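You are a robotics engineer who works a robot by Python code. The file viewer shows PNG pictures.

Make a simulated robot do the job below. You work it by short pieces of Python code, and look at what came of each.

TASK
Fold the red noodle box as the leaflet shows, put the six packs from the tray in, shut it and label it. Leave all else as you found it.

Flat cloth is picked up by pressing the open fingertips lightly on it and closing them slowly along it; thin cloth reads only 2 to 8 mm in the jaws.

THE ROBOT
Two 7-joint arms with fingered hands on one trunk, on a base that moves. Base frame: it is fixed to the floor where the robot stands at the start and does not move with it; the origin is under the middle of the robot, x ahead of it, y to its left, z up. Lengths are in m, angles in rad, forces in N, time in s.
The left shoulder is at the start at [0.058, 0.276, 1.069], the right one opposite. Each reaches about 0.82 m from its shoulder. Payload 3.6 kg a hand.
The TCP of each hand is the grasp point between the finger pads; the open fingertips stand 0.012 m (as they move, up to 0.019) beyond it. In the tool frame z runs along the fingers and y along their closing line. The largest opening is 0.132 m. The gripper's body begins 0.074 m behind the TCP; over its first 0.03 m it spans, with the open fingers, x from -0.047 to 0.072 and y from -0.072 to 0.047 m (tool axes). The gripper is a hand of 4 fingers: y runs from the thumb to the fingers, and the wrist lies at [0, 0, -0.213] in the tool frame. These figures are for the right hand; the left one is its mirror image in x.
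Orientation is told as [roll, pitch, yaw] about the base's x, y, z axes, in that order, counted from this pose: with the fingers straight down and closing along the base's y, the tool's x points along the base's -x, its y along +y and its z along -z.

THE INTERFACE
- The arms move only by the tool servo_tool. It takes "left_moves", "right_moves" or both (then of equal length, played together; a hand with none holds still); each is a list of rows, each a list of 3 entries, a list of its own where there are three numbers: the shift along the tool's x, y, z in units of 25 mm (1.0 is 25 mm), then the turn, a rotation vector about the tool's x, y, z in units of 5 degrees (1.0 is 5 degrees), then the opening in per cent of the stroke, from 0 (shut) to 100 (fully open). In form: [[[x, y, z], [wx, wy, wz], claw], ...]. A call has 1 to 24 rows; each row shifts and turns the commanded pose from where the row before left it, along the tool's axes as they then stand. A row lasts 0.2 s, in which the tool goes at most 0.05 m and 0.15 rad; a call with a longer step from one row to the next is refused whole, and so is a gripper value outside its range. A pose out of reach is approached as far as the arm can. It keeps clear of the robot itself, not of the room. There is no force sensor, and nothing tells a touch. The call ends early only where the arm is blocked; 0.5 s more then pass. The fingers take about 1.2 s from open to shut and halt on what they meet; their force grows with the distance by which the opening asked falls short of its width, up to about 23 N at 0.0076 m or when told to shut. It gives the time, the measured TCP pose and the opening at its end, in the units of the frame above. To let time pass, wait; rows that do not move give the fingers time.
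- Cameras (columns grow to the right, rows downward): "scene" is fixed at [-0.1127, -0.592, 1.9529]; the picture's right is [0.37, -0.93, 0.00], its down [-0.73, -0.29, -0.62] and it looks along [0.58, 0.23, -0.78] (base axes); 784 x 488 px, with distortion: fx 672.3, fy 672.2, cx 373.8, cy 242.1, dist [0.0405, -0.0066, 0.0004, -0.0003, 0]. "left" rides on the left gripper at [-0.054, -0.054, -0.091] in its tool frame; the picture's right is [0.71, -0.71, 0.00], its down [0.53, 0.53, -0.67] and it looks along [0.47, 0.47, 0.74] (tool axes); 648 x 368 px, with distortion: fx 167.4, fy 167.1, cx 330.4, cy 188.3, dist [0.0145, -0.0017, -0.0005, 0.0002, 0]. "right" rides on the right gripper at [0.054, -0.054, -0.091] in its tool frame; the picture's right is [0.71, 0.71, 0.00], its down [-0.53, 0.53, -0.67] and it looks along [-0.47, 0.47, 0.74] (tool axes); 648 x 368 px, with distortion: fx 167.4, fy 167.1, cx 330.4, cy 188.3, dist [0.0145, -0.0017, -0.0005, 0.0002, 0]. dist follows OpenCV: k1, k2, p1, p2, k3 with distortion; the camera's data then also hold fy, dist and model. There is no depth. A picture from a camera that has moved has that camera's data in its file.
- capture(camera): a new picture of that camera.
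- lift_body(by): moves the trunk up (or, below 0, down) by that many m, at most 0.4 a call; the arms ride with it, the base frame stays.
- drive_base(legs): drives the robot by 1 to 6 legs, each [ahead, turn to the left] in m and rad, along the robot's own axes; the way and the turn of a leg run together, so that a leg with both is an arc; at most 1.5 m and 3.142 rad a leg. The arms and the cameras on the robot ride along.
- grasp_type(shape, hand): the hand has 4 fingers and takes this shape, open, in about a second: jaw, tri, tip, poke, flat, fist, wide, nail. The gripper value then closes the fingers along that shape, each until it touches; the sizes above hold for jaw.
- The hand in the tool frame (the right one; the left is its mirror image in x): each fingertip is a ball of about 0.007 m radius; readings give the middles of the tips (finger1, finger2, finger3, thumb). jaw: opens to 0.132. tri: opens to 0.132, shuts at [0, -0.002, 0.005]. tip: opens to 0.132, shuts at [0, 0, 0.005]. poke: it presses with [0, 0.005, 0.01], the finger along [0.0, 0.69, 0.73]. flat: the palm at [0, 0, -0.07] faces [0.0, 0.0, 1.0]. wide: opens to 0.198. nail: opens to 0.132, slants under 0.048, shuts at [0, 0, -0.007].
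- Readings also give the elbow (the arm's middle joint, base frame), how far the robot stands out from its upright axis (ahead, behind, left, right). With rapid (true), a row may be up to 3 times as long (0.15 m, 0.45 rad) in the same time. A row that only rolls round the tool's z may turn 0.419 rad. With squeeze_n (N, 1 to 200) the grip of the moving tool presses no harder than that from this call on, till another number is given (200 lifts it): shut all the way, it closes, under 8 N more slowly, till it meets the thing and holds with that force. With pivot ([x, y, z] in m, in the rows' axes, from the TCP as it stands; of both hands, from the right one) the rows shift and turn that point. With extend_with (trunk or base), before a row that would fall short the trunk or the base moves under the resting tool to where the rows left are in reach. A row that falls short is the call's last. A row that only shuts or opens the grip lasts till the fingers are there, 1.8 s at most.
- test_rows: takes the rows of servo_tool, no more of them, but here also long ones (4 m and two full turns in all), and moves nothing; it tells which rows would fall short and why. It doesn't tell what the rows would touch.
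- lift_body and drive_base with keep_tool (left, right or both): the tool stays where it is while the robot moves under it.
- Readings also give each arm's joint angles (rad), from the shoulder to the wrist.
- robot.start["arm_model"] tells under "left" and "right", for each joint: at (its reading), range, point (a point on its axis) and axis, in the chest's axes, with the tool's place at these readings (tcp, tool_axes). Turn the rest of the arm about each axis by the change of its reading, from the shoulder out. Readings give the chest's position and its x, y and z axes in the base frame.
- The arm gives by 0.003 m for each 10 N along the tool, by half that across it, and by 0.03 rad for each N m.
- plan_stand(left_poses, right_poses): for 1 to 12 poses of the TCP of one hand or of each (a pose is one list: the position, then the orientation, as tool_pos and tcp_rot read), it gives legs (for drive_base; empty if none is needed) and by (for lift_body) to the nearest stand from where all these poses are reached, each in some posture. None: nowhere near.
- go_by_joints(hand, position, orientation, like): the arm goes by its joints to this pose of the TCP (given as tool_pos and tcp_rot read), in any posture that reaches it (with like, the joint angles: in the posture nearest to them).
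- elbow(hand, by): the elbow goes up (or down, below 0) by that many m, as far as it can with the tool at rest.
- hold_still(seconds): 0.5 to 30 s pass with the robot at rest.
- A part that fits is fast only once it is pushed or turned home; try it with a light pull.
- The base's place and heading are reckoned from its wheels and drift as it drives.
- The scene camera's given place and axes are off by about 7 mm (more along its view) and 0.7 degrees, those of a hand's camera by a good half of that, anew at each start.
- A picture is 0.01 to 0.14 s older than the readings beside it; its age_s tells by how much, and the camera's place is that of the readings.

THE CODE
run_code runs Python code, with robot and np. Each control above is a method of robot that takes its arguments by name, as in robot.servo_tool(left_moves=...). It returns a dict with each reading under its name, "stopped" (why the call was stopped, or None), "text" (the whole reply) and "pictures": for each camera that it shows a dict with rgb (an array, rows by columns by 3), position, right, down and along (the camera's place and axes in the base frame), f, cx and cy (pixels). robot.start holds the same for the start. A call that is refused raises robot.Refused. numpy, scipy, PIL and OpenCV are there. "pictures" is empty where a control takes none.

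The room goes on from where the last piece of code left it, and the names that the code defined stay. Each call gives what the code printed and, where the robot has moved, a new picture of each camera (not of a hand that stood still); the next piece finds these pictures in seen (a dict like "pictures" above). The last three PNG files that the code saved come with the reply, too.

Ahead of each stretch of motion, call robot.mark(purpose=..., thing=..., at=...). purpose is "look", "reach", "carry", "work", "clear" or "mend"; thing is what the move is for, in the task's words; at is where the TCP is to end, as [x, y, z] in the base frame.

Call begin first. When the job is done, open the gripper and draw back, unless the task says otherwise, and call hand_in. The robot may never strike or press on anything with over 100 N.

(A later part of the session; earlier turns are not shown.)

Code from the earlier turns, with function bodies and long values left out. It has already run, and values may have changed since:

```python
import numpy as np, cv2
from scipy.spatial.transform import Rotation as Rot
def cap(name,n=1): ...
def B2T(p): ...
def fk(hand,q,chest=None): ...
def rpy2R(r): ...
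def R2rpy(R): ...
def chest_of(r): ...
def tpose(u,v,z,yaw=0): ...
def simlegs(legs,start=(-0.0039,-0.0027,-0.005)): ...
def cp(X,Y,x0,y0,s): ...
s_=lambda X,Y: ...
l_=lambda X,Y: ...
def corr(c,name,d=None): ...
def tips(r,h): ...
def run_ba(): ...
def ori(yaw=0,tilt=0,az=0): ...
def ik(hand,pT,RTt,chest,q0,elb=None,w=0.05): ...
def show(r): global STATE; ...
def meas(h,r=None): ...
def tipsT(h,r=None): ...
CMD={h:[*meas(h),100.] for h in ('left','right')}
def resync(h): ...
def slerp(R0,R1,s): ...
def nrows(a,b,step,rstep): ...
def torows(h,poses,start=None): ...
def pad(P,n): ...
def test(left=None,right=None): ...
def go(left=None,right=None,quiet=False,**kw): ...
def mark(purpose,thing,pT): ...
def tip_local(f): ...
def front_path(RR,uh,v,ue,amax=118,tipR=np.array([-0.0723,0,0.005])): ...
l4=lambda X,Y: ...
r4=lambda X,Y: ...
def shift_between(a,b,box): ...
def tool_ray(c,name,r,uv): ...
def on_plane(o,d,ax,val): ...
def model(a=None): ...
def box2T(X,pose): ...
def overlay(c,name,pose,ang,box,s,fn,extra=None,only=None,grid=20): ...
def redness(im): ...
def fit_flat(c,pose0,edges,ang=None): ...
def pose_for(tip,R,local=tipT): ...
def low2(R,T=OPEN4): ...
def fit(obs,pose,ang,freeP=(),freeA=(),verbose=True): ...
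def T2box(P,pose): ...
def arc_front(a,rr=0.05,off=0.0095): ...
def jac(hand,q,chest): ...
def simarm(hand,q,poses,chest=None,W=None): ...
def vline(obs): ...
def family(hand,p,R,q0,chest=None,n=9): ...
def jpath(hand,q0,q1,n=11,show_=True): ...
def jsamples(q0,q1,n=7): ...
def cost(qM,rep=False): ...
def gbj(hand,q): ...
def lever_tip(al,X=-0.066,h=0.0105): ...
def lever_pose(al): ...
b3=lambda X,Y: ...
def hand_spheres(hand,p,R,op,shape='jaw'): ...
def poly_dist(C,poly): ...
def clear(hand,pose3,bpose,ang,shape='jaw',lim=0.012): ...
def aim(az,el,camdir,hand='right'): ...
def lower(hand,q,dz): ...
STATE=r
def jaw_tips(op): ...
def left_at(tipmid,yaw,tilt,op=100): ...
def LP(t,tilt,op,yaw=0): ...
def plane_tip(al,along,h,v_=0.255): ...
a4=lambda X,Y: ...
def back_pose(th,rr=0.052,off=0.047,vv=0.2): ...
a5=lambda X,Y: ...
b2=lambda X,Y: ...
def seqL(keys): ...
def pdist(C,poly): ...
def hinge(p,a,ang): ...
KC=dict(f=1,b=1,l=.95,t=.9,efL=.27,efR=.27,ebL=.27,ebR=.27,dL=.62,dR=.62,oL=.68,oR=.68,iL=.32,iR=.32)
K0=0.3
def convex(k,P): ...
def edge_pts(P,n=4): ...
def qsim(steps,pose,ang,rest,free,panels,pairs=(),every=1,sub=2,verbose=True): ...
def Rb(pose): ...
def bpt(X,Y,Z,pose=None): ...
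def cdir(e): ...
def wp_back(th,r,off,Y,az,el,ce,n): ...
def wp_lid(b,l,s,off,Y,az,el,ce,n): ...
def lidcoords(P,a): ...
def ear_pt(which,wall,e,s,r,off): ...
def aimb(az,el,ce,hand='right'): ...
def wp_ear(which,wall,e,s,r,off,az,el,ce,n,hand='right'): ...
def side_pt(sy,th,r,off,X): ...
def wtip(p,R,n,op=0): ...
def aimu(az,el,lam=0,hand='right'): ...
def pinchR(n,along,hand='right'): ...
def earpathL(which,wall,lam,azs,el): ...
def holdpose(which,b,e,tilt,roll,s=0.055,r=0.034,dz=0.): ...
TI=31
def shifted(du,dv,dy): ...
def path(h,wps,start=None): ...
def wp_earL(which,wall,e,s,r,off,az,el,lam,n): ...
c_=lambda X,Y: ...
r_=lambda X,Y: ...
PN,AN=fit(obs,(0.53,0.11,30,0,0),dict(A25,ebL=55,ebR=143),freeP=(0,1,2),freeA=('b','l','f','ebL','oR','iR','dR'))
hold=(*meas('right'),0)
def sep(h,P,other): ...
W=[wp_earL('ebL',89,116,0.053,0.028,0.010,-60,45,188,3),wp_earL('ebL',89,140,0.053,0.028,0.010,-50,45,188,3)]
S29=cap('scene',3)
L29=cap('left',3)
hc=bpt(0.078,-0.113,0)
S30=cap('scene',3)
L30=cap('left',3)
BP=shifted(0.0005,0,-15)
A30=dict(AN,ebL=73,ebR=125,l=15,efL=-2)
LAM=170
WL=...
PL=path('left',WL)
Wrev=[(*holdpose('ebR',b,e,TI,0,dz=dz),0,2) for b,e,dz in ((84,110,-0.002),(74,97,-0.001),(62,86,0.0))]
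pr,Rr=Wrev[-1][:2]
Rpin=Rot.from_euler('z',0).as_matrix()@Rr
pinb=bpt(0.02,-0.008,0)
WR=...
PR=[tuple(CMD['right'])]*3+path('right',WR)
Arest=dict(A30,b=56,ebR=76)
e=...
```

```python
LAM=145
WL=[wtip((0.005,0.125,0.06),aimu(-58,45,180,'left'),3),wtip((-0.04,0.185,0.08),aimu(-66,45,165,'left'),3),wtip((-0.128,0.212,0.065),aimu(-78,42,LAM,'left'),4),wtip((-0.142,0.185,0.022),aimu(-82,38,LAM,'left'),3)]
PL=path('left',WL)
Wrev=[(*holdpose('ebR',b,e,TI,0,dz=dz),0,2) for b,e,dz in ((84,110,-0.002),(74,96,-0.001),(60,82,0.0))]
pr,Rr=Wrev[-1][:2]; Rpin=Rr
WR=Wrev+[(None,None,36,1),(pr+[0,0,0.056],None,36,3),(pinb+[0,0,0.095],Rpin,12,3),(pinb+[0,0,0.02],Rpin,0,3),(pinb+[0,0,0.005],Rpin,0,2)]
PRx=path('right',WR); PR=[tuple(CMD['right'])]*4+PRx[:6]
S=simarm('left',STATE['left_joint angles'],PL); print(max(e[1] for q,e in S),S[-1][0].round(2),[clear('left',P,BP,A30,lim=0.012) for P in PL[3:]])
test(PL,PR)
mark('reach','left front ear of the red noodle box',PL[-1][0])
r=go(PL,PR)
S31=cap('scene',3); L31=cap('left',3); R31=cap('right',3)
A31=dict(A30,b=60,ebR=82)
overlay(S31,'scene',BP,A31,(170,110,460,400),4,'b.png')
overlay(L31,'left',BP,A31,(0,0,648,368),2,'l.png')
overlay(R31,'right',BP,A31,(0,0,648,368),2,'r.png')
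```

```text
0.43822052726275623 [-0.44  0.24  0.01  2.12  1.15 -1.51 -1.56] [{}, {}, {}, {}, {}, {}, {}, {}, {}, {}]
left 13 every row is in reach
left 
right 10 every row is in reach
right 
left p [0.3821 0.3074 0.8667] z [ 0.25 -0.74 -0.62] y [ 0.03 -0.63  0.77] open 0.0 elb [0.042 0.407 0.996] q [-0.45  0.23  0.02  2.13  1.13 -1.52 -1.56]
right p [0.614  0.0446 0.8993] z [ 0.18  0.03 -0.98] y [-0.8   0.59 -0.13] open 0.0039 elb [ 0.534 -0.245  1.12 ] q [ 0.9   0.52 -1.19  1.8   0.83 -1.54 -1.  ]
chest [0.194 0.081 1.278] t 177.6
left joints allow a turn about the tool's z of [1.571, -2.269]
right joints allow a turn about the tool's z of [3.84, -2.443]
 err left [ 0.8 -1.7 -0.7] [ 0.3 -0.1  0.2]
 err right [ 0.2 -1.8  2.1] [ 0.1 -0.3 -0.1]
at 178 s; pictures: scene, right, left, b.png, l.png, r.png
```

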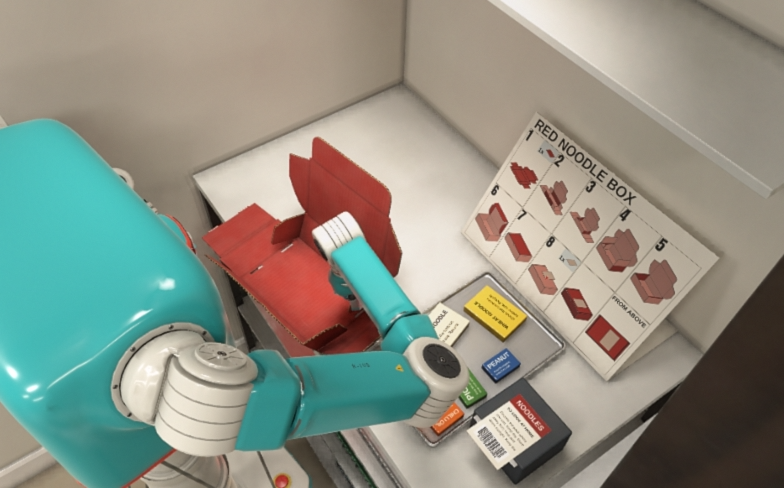

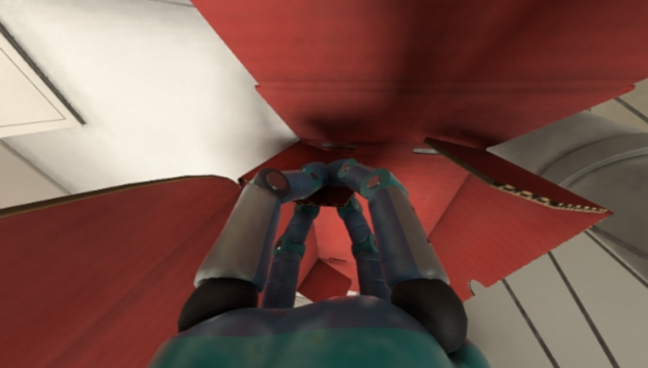

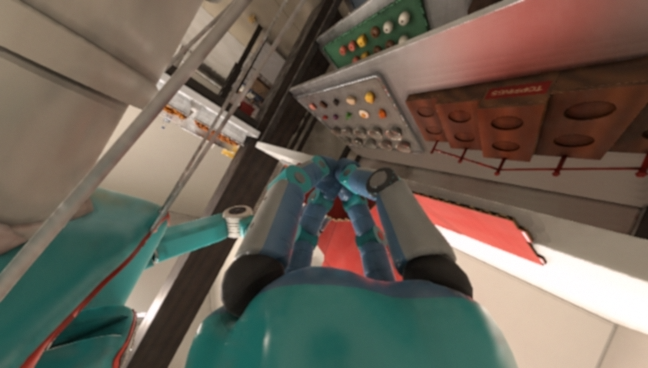

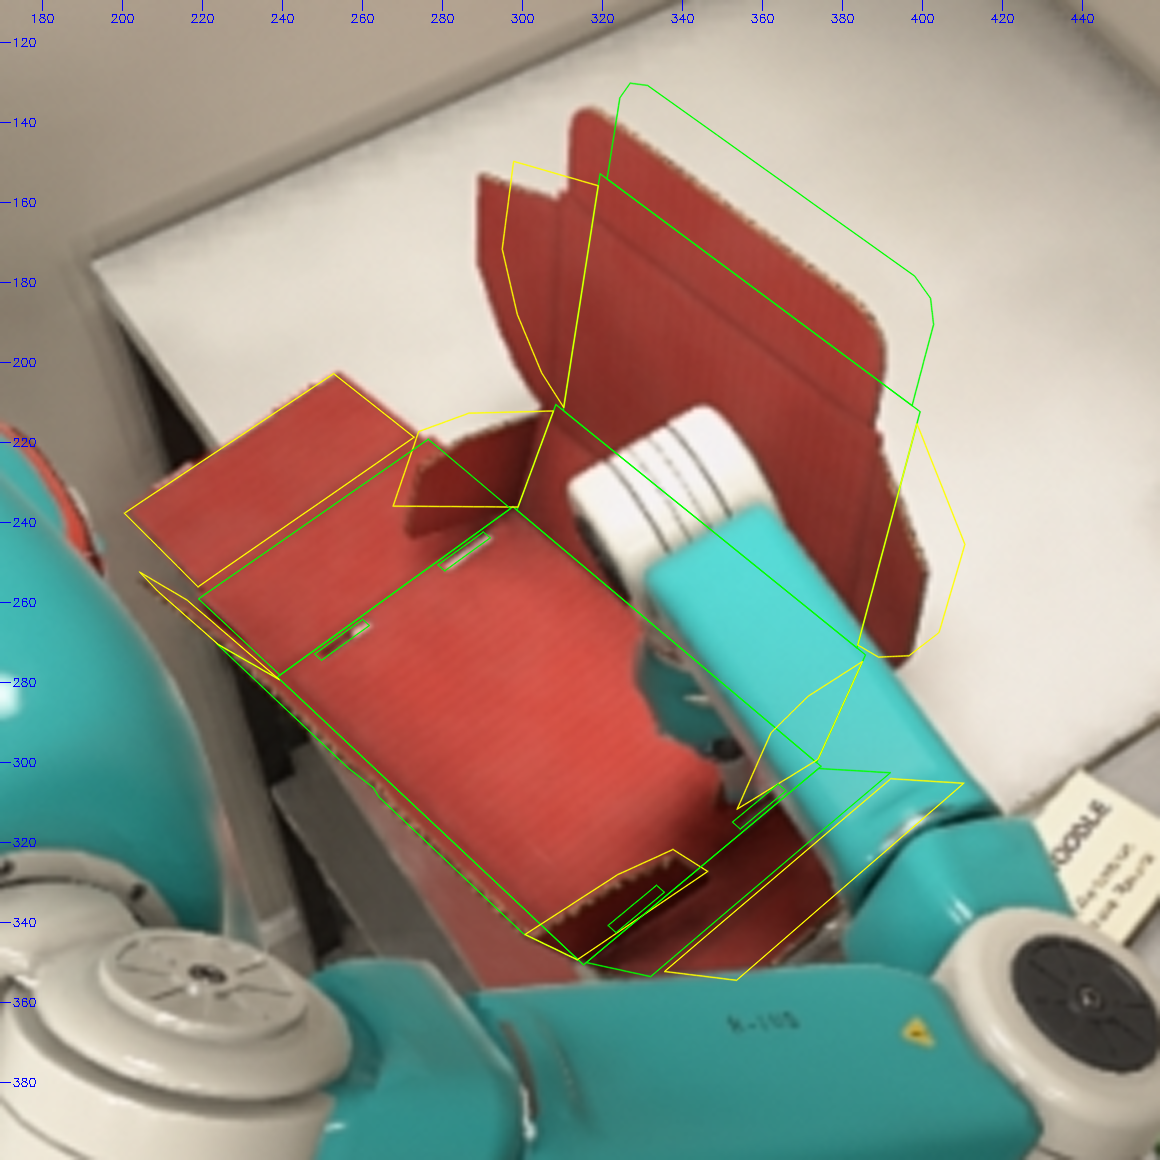

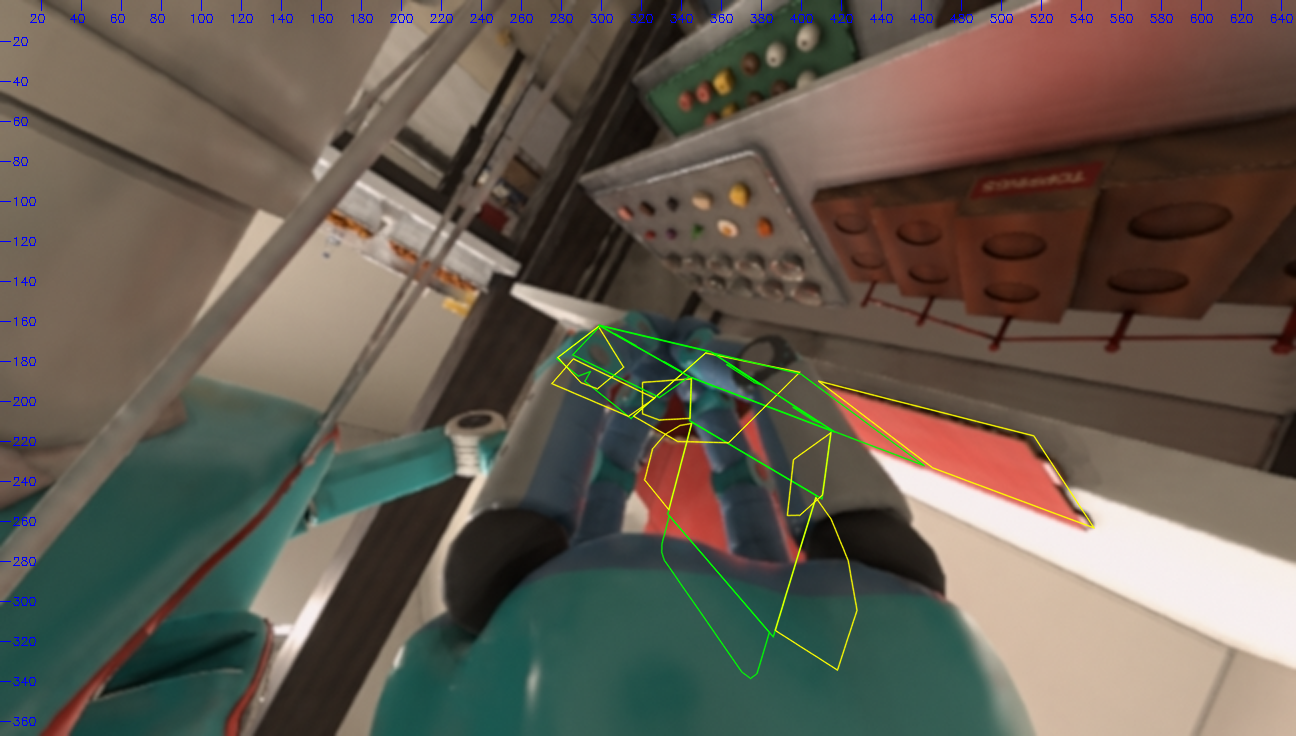

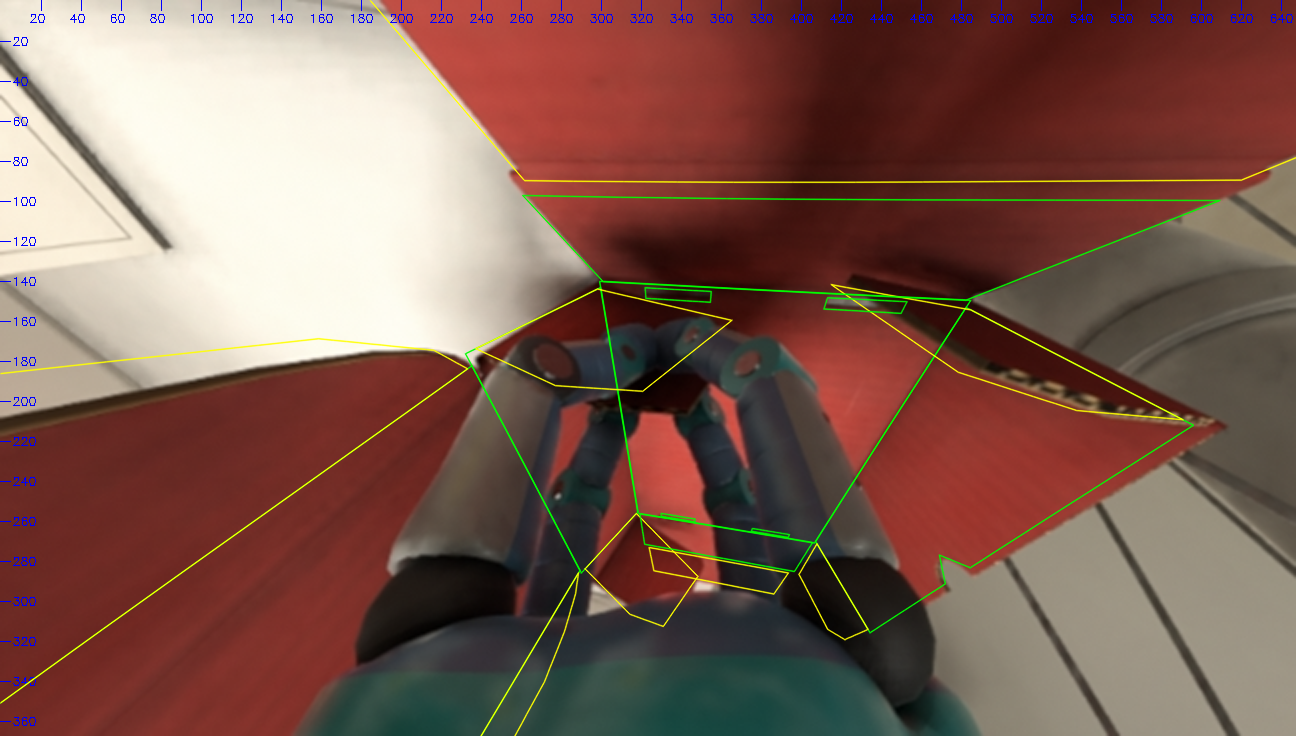

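```python
print(len(PRx),[round(P[2]) for P in PRx])
mark('reach','red noodle box',PRx[-1][0])
r=go(None,PRx[6:])
print(tipsT('right').round(4))
S32=cap('scene',3); R32=cap('right',3)
A32=dict(A30,b=57,ebR=78,ebL=78)
overlay(S32,'scene',BP,A32,(170,110,460,400),4,'b.png')
overlay(R32,'right',BP,A32,(0,0,648,368),2,'r.png')
```

```text
20 [0, 0, 0, 0, 0, 0, 0, 0, 36, 36, 36, 36, 28, 20, 12, 8, 4, 0, 0, 0]
left p [0.3822 0.3077 0.8667] z [ 0.25 -0.75 -0.62] y [ 0.03 -0.63  0.78] open 0.0 elb [0.045 0.409 0.995] q [-0.44  0.23  0.02  2.12  1.14 -1.52 -1.56]
right p [0.5774 0.1468 0.8564] z [ 0.01  0.08 -1.  ] y [-0.89  0.46  0.03] open 0.0 elb [ 0.527 -0.154  1.107] q [ 0.96  0.23 -1.25  1.43  0.97 -1.41 -1.17]
chest [0.194 0.08  1.278] t 182.0
right joints allow a turn about the tool's z of [3.142, -1.92]
 err right [0.4 1.8 9.1] [ 0.3 -0.4 -0. ]
[[0.5747 0.1414 0.8502]
 [0.5721 0.1498 0.851 ]
 [0.5805 0.1524 0.8505]
 [0.5816 0.1445 0.8514]]
at 182 s; pictures: scene, right, b.png, r.png
```

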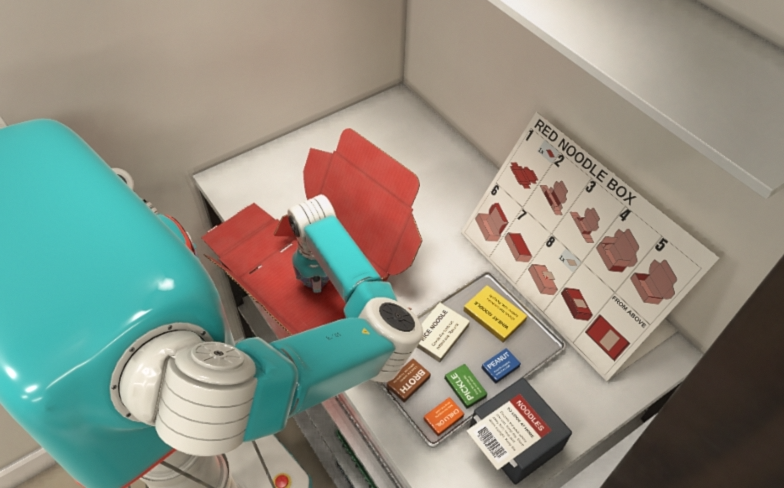

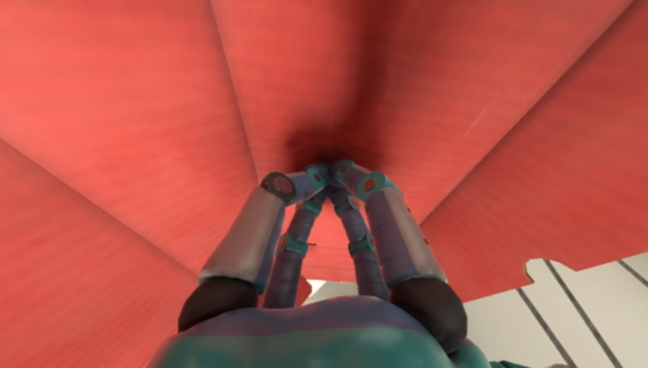

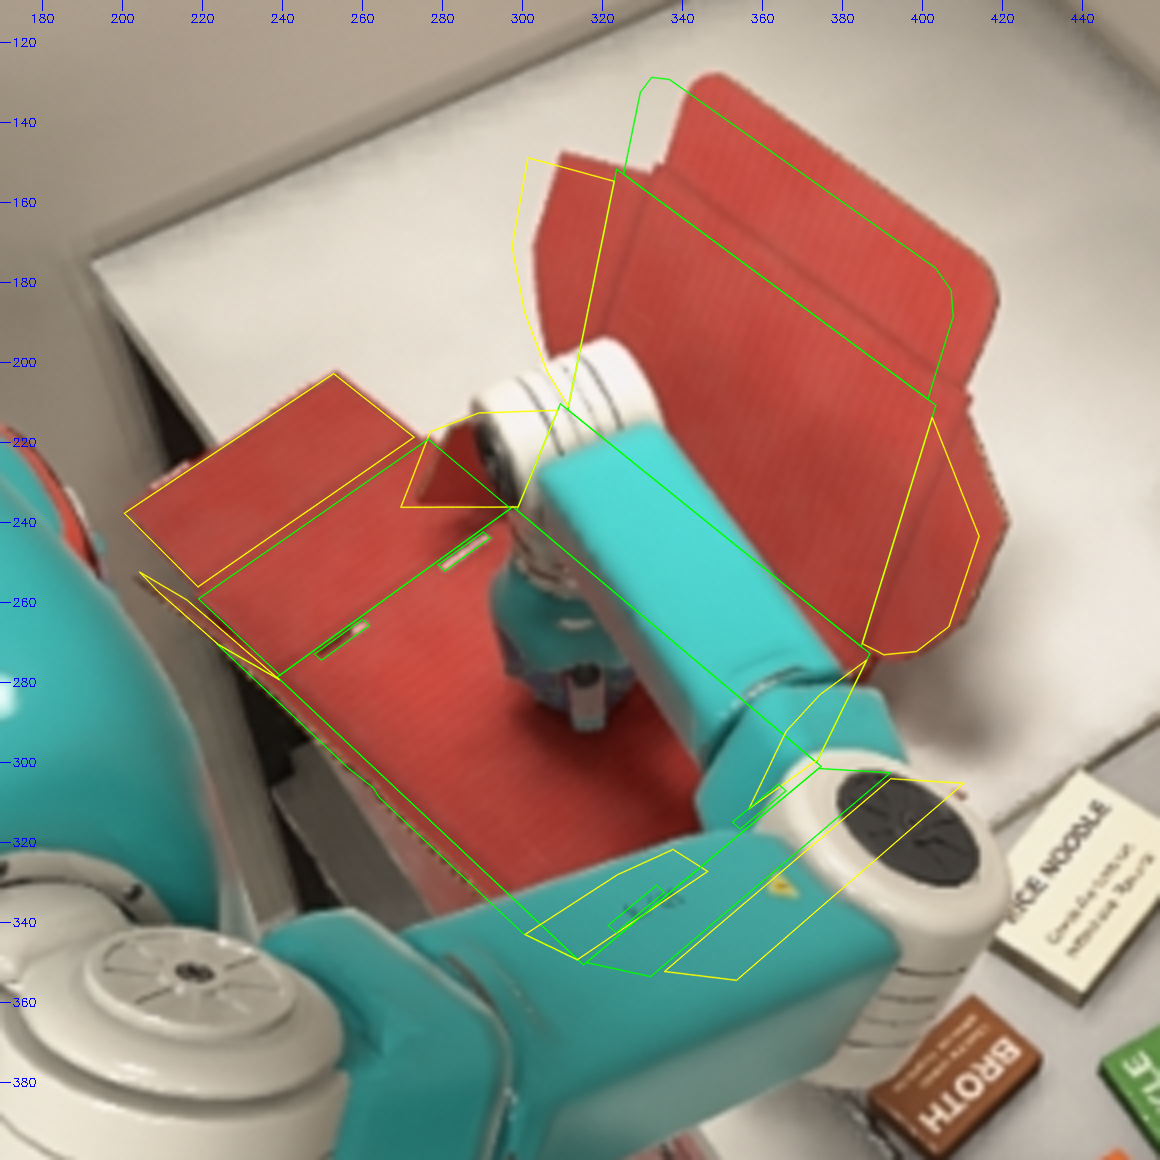

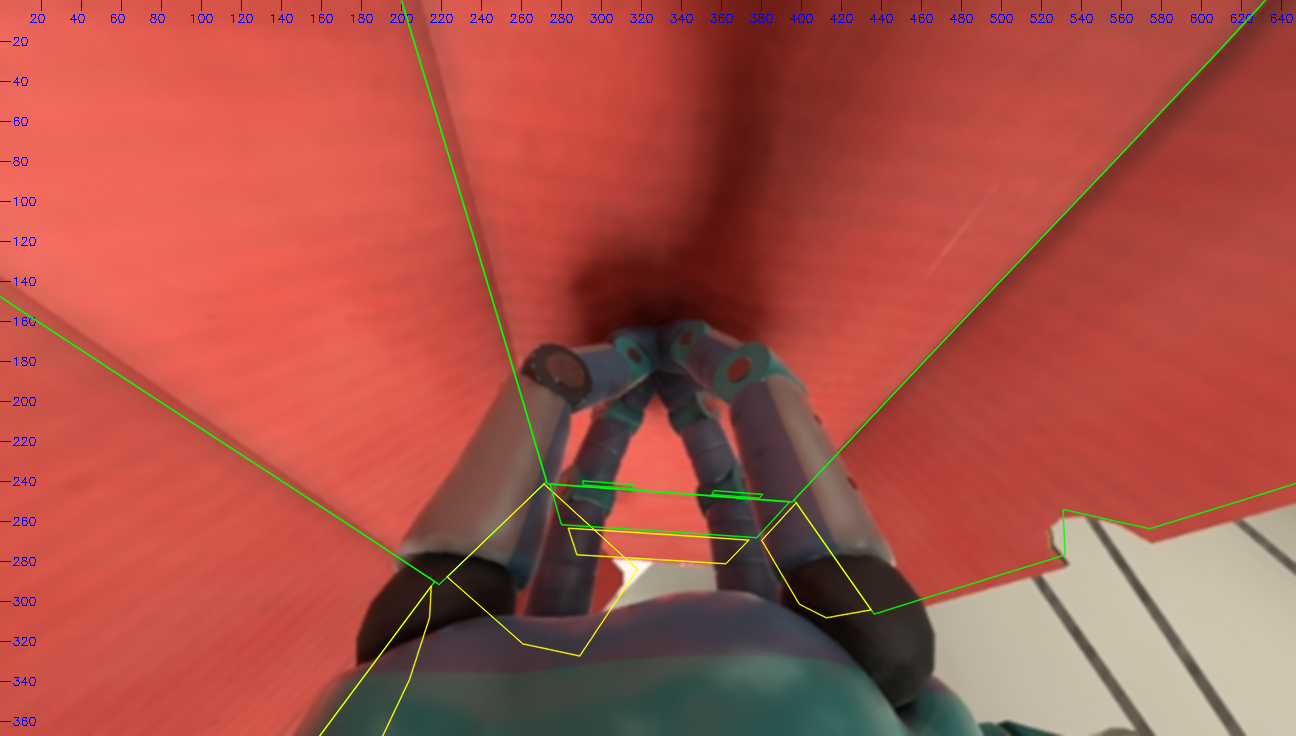

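```python
import inspect
S=cap('scene',4); L=cap('left',4); Rr=cap('right',4)
A=dict(A32); A['b']=50; A['l']=14
overlay(S,'scene',BP,A,(130,130,480,420),3,'s.png')
overlay(L,'left',BP,A,(0,0,648,368),2,'l.png')
overlay(Rr,'right',BP,A,(0,0,648,368),2,'r.png')
show(STATE)
```

```text
left p [0.3822 0.3077 0.8667] z [ 0.25 -0.75 -0.62] y [ 0.03 -0.63  0.78] open 0.0 elb [0.045 0.409 0.995] q [-0.44  0.23  0.02  2.12  1.14 -1.52 -1.56]
right p [0.5774 0.1468 0.8564] z [ 0.01  0.08 -1.  ] y [-0.89  0.46  0.03] open 0.0 elb [ 0.527 -0.154  1.107] q [ 0.96  0.23 -1.25  1.43  0.97 -1.41 -1.17]
chest [0.194 0.08  1.278] t 182.0
right joints allow a turn about the tool's z of [3.142, -1.92]
at 182 s; pictures: s.png, l.png, r.png
```

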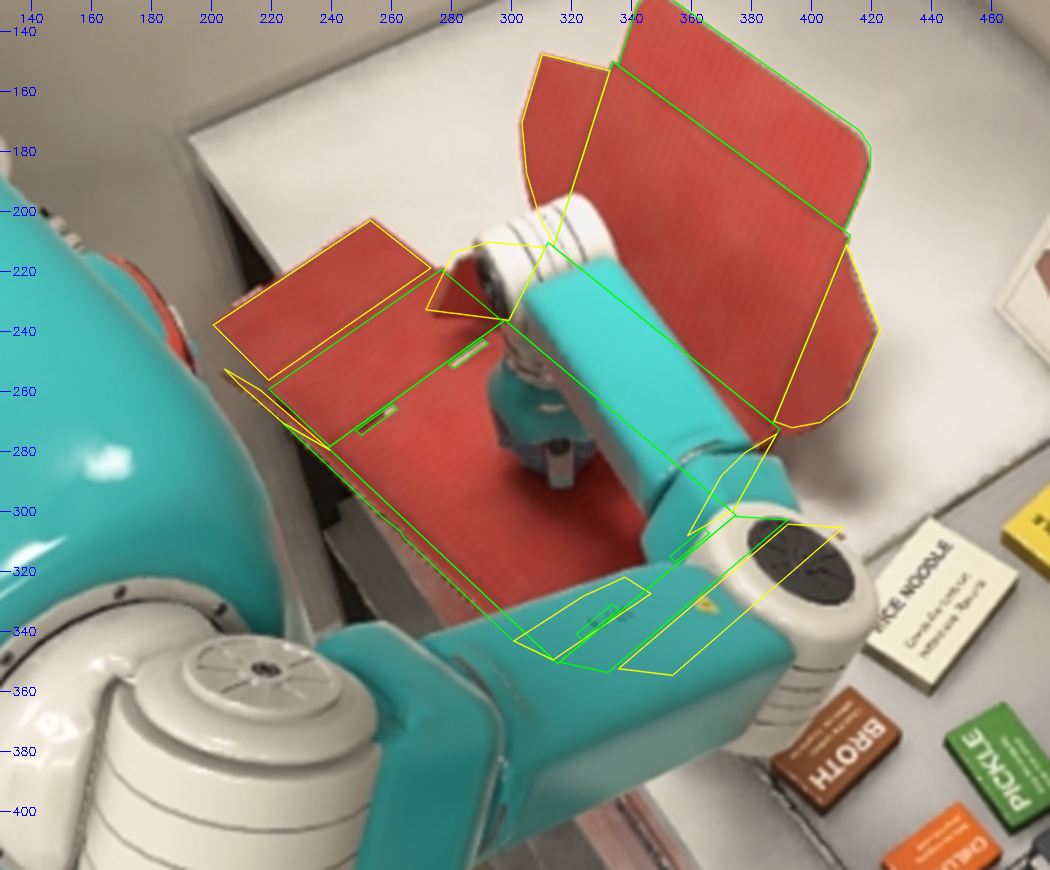

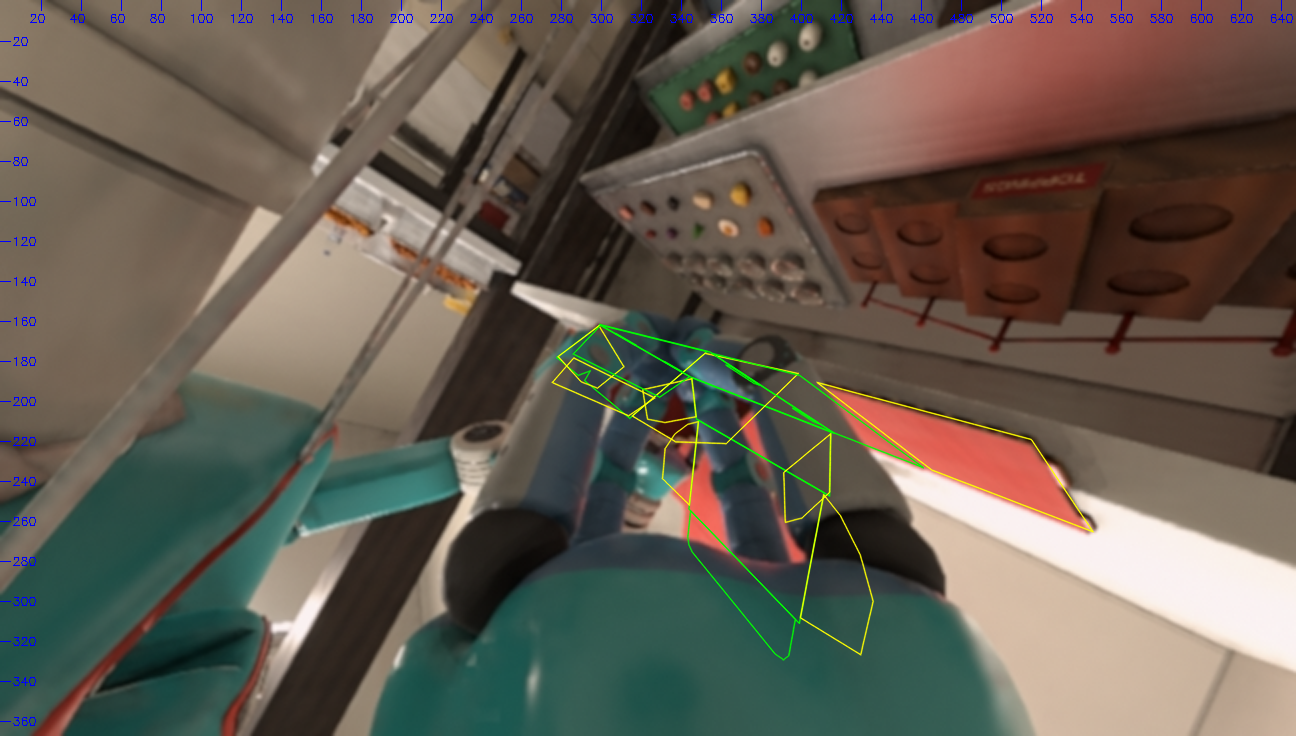

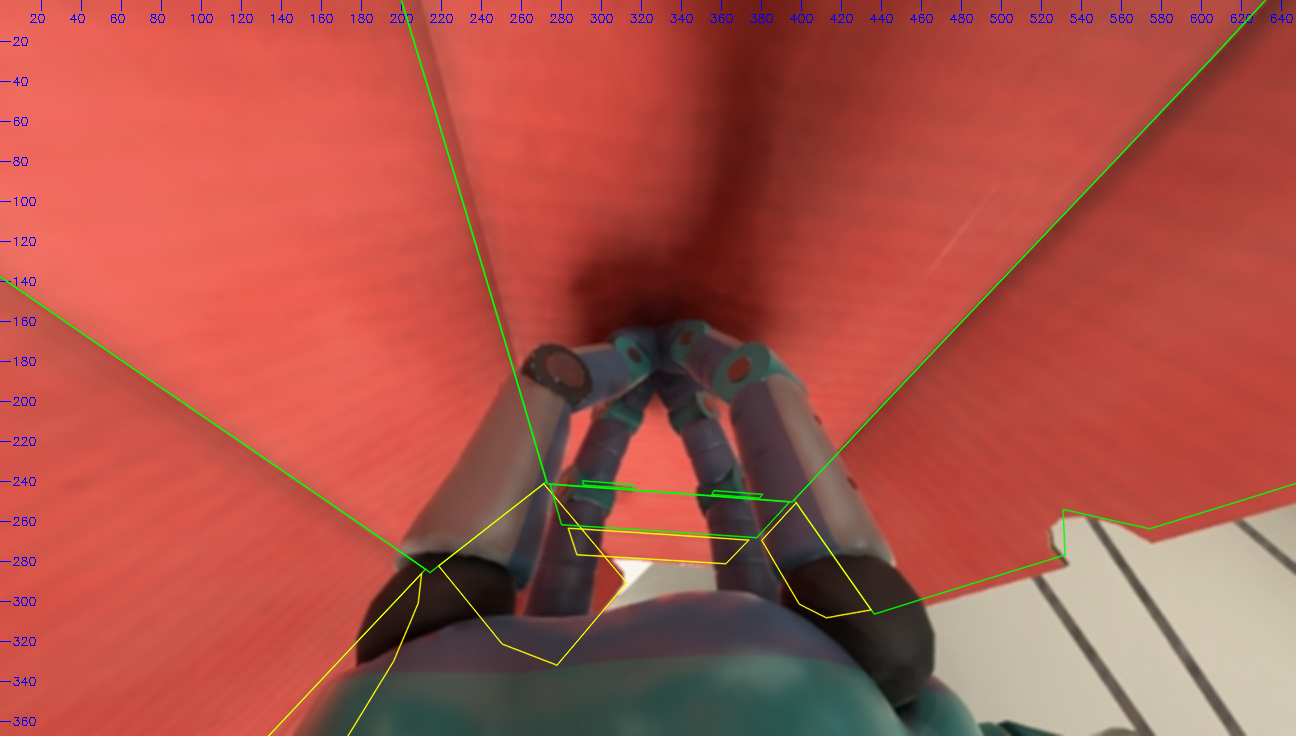

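```python
def seq_ear(spec,wall=66):
    return [wp_earL('efL',wall,e,s,r,off,az,el,lam,n) for e,s,r,off,az,el,lam,n in spec]
def report(wps,angs,hand='left',other=None,lim=0.012,q0=None,start=None):
    P=path(hand,wps,start); q0=STATE[hand+'_joint angles'] if q0 is None else q0
    sa=simarm(hand,q0,P); i=-1; cur=start
    for w,a in zip(wps,angs):
        Pw=path(hand,[w],cur); i+=len(Pw); cur=Pw[-1]
        print(i,'tip',T2box(cur[0]+cur[1][:,2]*0.005,BP).round(3),'q',sa[i][0].round(2),'elb',sa[i][1].round(3),clear(hand,cur,BP,a,lim=lim),sep(hand,cur,other or CMD['right' if hand=='left' else 'left']))
    return P,sa
spec=[(0,0.056,0.031,0.016,-55,22,145,3),(25,0.056,0.032,0.012,-55,22,145,2),(55,0.055,0.032,0.012,-62,26,145,2),(85,0.054,0.031,0.011,-75,30,145,2),(115,0.053,0.029,0.010,-88,36,145,2),(141,0.052,0.027,0.009,-98,42,145,3)]
W=seq_ear(spec); P,sa=report(W,[dict(A,efL=s[0],f=66) for s in spec])
for w,s in zip(W,spec):
    m=ear_pt('efL',66,s[0],0,0,1)-ear_pt('efL',66,s[0],0,0,0); print(s[0],np.degrees(np.arcsin(-(Rb(BP)@m)@w[1][:,2])).round(0),end='; ')
```

```text
3 tip [-0.105  0.169  0.022] q [-0.6  -0.04  0.1   2.03  1.26 -1.2  -1.71] elb [0.021 0.317 1.004] {'efL': 'f3 -6'} 0.163
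5 tip [-0.079  0.169  0.034] q [-0.52 -0.04  0.11  2.04  1.22 -1.21 -1.62] elb [0.041 0.326 0.994] {'efL': 'f2 -1'} 0.151
7 tip [-0.056  0.154  0.045] q [-0.38  0.02  0.07  2.05  1.13 -1.3  -1.48] elb [0.076 0.354 0.98 ] {'efL': 'f2 -1'} 0.129
9 tip [-0.042  0.129  0.05 ] q [-0.2   0.1  -0.    1.98  1.1  -1.44 -1.42] elb [0.126 0.387 0.97 ] {'efL': 'f2 -1'} 0.101
11 tip [-0.042  0.1    0.048] q [-0.05  0.15 -0.12  1.91  1.06 -1.56 -1.4 ] elb [0.173 0.406 0.969] {'efL': 'f2 -1'} 0.073
14 tip [-0.053  0.078  0.041] q [ 0.03  0.16 -0.23  1.88  1.   -1.64 -1.41] elb [0.201 0.412 0.972] {'f': 'f1 7', 'efL': 'f1 -3'} 0.056
0 19.0; 25 39.0; 55 50.0; 85 56.0; 115 55.0; 141 48.0;
at 182 s; pictures: none, as the robot has not moved
```

```python
def err(h):
    p,R=meas(h); return (p-CMD[h][0])*1000,np.degrees(Rot.from_matrix(R@CMD[h][1].T).as_rotvec())
def ok(h,lim=4.5):
    e,w=err(h); print(h,'err',e.round(1),w.round(1)); return np.linalg.norm(e)<lim and not STATE.get('stopped')
mark('work','left front ear of the box',W[-1][0])
go(path('left',W[:4]),None,quiet=True)
if ok('left'):
    print('right',err('right')[0].round(1))
    go(path('left',W[4:]),None,quiet=True); ok('left'); print('right',err('right')[0].round(1))
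S=cap('scene',3); L=cap('left',3); Rr=cap('right',3)
a=dict(A,efL=141,f=66)
overlay(S,'scene',BP,a,(130,130,480,420),3,'s.png')
overlay(L,'left',BP,a,(0,0,648,368),2,'l.png')
overlay(Rr,'right',BP,a,(0,0,648,368),2,'r.png')
```

```text
left err [-0.8 -1.3 -0.1] [-0.  -0.1  0. ]
right [0.7 2.2 8.9]
left err [-0.4 -1.8 -0.1] [ 0.   0.1 -0. ]
right [0.7 2.2 8.9]
at 186 s; pictures: scene, left, s.png, l.png, r.png
```

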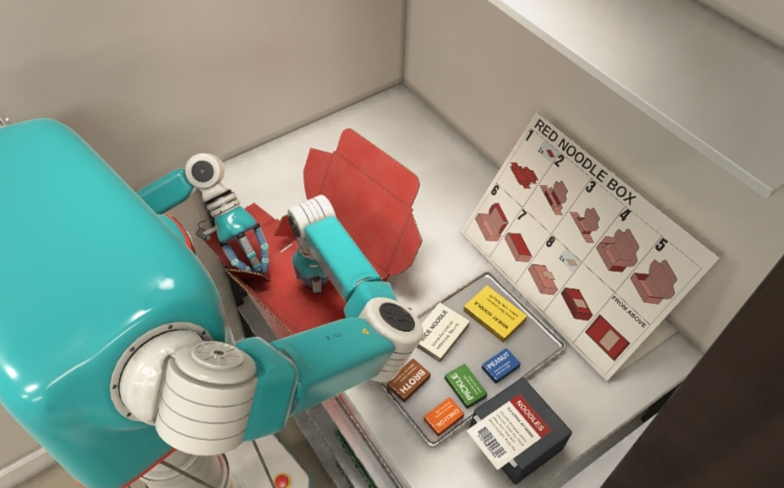

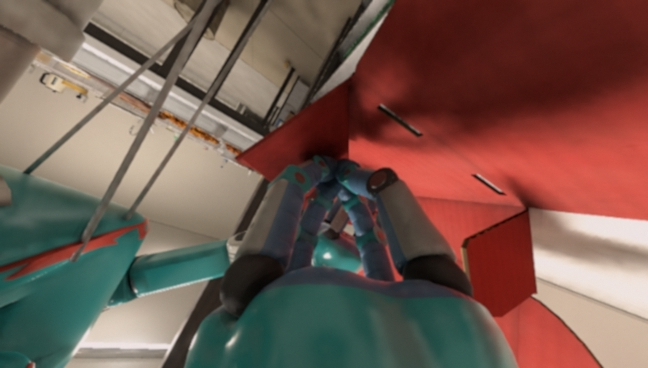

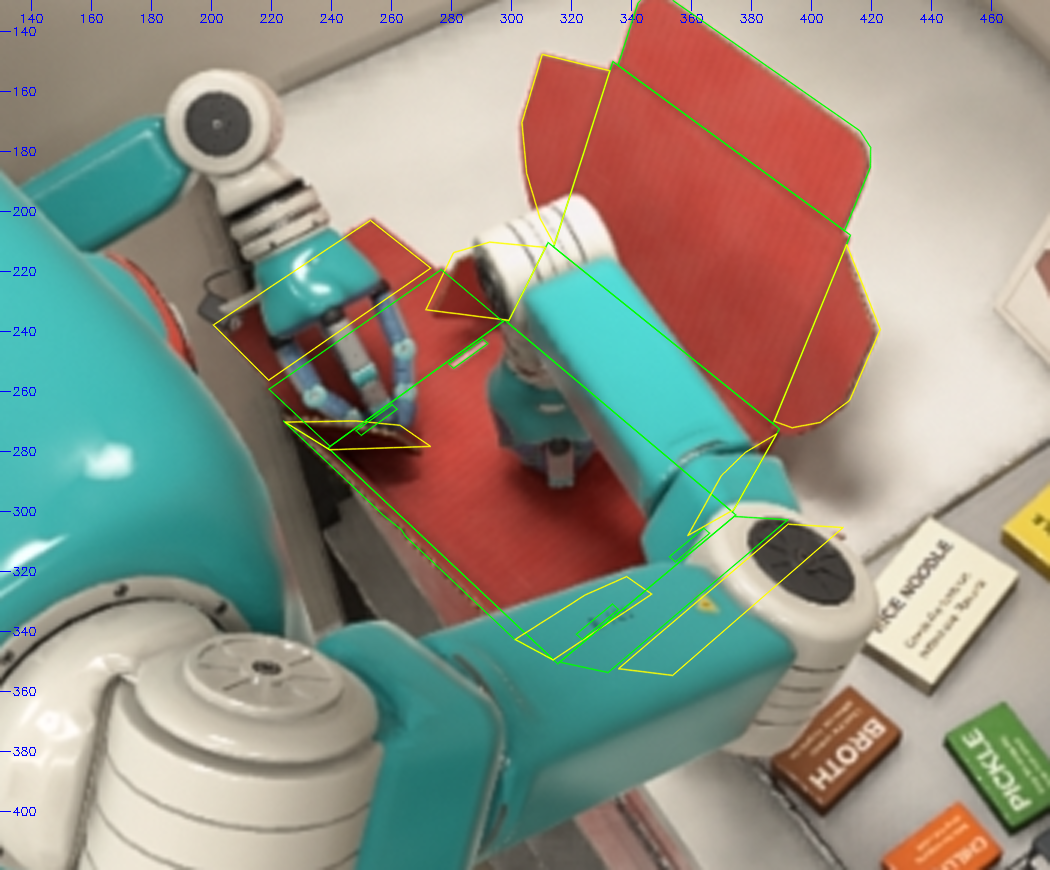

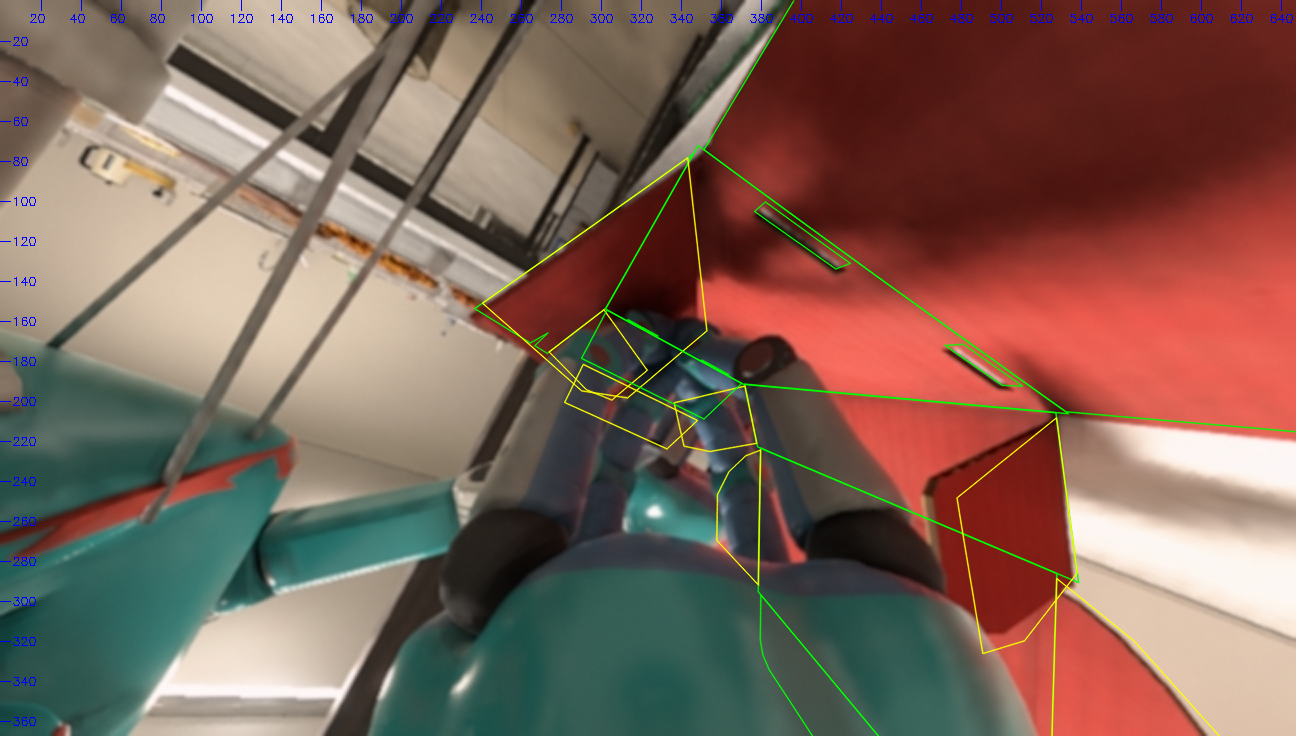

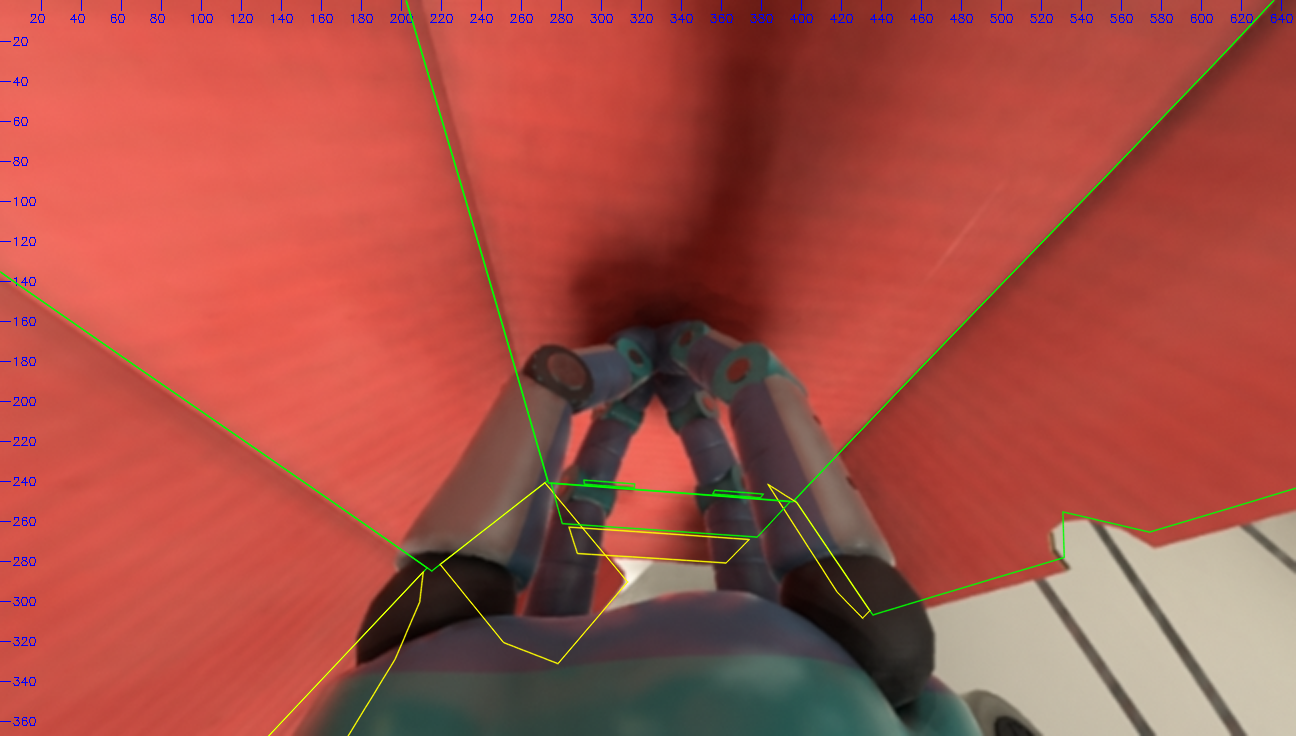

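```python
S33,L33,R33=S,L,Rr
A=dict(A,f=64,efL=75,ebL=86)
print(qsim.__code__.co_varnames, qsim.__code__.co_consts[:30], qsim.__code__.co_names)
def wl(p,az,el,lam,n,op=0): return wtip(p,aimu(az,el,lam,'left'),n,op)
W1=[wl((-0.046,0.128,0.052),-82,32,138,2),wl((-0.068,0.170,0.046),-68,26,125,2),wl((-0.112,0.190,0.022),-58,19,110,2),wl((-0.112,0.180,-0.035),-55,14,95,2),wl((-0.066,0.168,-0.042),-55,14,90,2)]
P,sa=report(W1,[dict(A,efL=84)]+[A]*4,lim=0.02)
for p in P: print(T2box(p[0]+p[1][:,2]*0.005,BP).round(3),clear('left',p,BP,A,lim=0.012))
```

```text
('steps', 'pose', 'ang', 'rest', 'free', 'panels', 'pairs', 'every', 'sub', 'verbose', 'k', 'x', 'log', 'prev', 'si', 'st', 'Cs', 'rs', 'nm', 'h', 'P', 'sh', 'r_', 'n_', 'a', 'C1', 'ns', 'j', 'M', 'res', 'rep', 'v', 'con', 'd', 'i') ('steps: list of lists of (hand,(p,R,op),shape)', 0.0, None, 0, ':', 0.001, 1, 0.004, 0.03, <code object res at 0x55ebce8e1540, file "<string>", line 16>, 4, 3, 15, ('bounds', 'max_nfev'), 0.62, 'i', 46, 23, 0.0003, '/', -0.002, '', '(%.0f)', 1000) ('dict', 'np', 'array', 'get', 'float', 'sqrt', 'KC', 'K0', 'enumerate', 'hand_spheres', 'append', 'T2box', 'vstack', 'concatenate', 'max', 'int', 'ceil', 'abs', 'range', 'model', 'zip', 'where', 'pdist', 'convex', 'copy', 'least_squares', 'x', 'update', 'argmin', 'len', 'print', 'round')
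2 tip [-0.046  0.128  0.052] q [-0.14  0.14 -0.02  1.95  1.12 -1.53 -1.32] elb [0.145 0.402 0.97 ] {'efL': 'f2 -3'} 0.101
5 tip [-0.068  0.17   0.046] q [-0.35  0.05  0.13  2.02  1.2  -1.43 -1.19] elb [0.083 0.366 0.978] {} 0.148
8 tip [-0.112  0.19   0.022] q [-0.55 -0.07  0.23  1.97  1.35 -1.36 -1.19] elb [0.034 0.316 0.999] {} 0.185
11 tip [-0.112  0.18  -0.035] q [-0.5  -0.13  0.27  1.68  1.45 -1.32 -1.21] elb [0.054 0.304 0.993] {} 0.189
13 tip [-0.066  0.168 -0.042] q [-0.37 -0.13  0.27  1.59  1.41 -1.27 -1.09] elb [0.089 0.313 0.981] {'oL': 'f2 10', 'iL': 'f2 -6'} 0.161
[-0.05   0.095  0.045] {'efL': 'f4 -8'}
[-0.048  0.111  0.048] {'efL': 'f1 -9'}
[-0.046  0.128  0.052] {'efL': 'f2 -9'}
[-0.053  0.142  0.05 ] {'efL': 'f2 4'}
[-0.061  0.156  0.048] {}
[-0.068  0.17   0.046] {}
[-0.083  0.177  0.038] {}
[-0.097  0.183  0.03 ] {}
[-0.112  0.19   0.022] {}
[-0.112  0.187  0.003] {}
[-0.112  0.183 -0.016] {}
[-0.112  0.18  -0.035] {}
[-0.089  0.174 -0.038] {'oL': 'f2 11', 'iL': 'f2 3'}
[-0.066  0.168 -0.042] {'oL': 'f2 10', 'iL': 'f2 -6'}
at 186 s; pictures: none, as the robot has not moved
```

```python
print(KC,K0)
W1=[wl((-0.046,0.128,0.052),-82,32,138,2),wl((-0.068,0.170,0.046),-68,26,125,2),wl((-0.114,0.188,0.018),-58,19,110,2),wl((-0.108,0.180,-0.045),-55,13,95,2),wl((-0.064,0.168,-0.052),-55,12,90,2)]
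W2=[wl((-0.060,0.166,-0.010),-55,12,90,2),wl((-0.052,0.168,0.018),-62,12,90,2),wl((-0.040,0.158,0.036),-72,14,90,2),wl((-0.028,0.140,0.048),-78,18,90,2),wl((-0.020,0.122,0.050),-80,22,90,2)]
P,sa=report(W1+W2,[dict(A,efL=84)]+[A]*4+[dict(A,oL=x) for x in (15,40,60,80,95)],lim=0.02)
P1=path('left',W1); P2=path('left',W2,P1[-1])
out=qsim([[('left',p,'jaw')] for p in P1[-2:]+P2],BP,A,dict(A),['oL','iL','efL','ebL'],['oL','iL','efL','ebL'],pairs=[('oL','efL'),('oL','ebL')])
```

```text
{'f': 1, 'b': 1, 'l': 0.95, 't': 0.9, 'efL': 0.27, 'efR': 0.27, 'ebL': 0.27, 'ebR': 0.27, 'dL': 0.4, 'dR': 0.4, 'oL': 0.68, 'oR': 0.68, 'iL': 0.32, 'iR': 0.32} 0.3
2 tip [-0.046  0.128  0.052] q [-0.14  0.14 -0.02  1.95  1.12 -1.53 -1.32] elb [0.145 0.402 0.97 ] {'efL': 'f2 -3'} 0.101
5 tip [-0.068  0.17   0.046] q [-0.35  0.05  0.13  2.02  1.2  -1.43 -1.19] elb [0.083 0.366 0.978] {} 0.148
8 tip [-0.114  0.188  0.018] q [-0.56 -0.08  0.23  1.96  1.35 -1.35 -1.21] elb [0.033 0.314 1.   ] {} 0.185
11 tip [-0.108  0.18  -0.045] q [-0.47 -0.12  0.28  1.61  1.48 -1.32 -1.25] elb [0.061 0.309 0.99 ] {} 0.19
13 tip [-0.064  0.168 -0.052] q [-0.34 -0.13  0.29  1.5   1.46 -1.28 -1.16] elb [0.097 0.318 0.978] {'oL': 'f2 18', 'iL': 'f2 6'} 0.165
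15 tip [-0.06   0.166 -0.01 ] q [-0.39 -0.14  0.26  1.69  1.41 -1.29 -1.01] elb [0.085 0.31  0.982] {'oL': 'f1 -4', 'iL': 'f2 -10'} 0.147
17 tip [-0.052  0.168  0.018] q [-0.33 -0.06  0.24  1.75  1.42 -1.38 -0.9 ] elb [0.096 0.336 0.976] {'oL': 'f1 -3', 'iL': 'f1 -2'} 0.142
19 tip [-0.04   0.158  0.036] q [-0.22  0.02  0.19  1.74  1.4  -1.47 -0.8 ] elb [0.124 0.368 0.97 ] {'oL': 'f1 4', 'iL': 'f1 5', 'table': 'f3 11'} 0.129
21 tip [-0.028  0.14   0.048] q [-0.14  0.06  0.13  1.76  1.33 -1.52 -0.7 ] elb [0.149 0.382 0.968] {'efL': 'f1 -1', 'oL': 'f1 3', 'iL': 'f1 8'} 0.11
23 tip [-0.02   0.122  0.05 ] q [-0.1   0.06  0.08  1.78  1.24 -1.51 -0.63] elb [0.163 0.382 0.968] {'efL': 'f1 -10', 'oL': 'f1 -0', 'iL': 'f1 8'} 0.091
0 {'oL': 0, 'iL': 0, 'efL': 75, 'ebL': 86} []
1 {'oL': 0, 'iL': 0, 'efL': 75, 'ebL': 86} []
2 {'oL': 8, 'iL': 3, 'efL': 75, 'ebL': 86} ['iL/l:f2']
3 {'oL': 20, 'iL': 7, 'efL': 75, 'ebL': 86} ['oL/l:f1', 'iL/l:f2']
4 {'oL': 34, 'iL': 0, 'efL': 75, 'ebL': 86} ['oL/l:f1']
5 {'oL': 43, 'iL': 0, 'efL': 75, 'ebL': 86} ['oL/l:f1']
6 {'oL': 50, 'iL': 3, 'efL': 75, 'ebL': 86} ['oL/l:f1', 'iL/l:f1']
7 {'oL': 56, 'iL': 0, 'efL': 75, 'ebL': 86} ['oL/l:f1', 'iL/l:f1']
8 {'oL': 65, 'iL': 0, 'efL': 75, 'ebL': 86} ['oL/l:f1']
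9 {'oL': 76, 'iL': 0, 'efL': 76, 'ebL': 86} ['oL/l:f1', 'efL/l:f1']
10 {'oL': 85, 'iL': 0, 'efL': 84, 'ebL': 86} ['oL/l:f1', 'efL/l:f1']
11 {'oL': 95, 'iL': 0, 'efL': 99, 'ebL': 96} ['oL/l:f1']
at 186 s; pictures: none, as the robot has not moved
```

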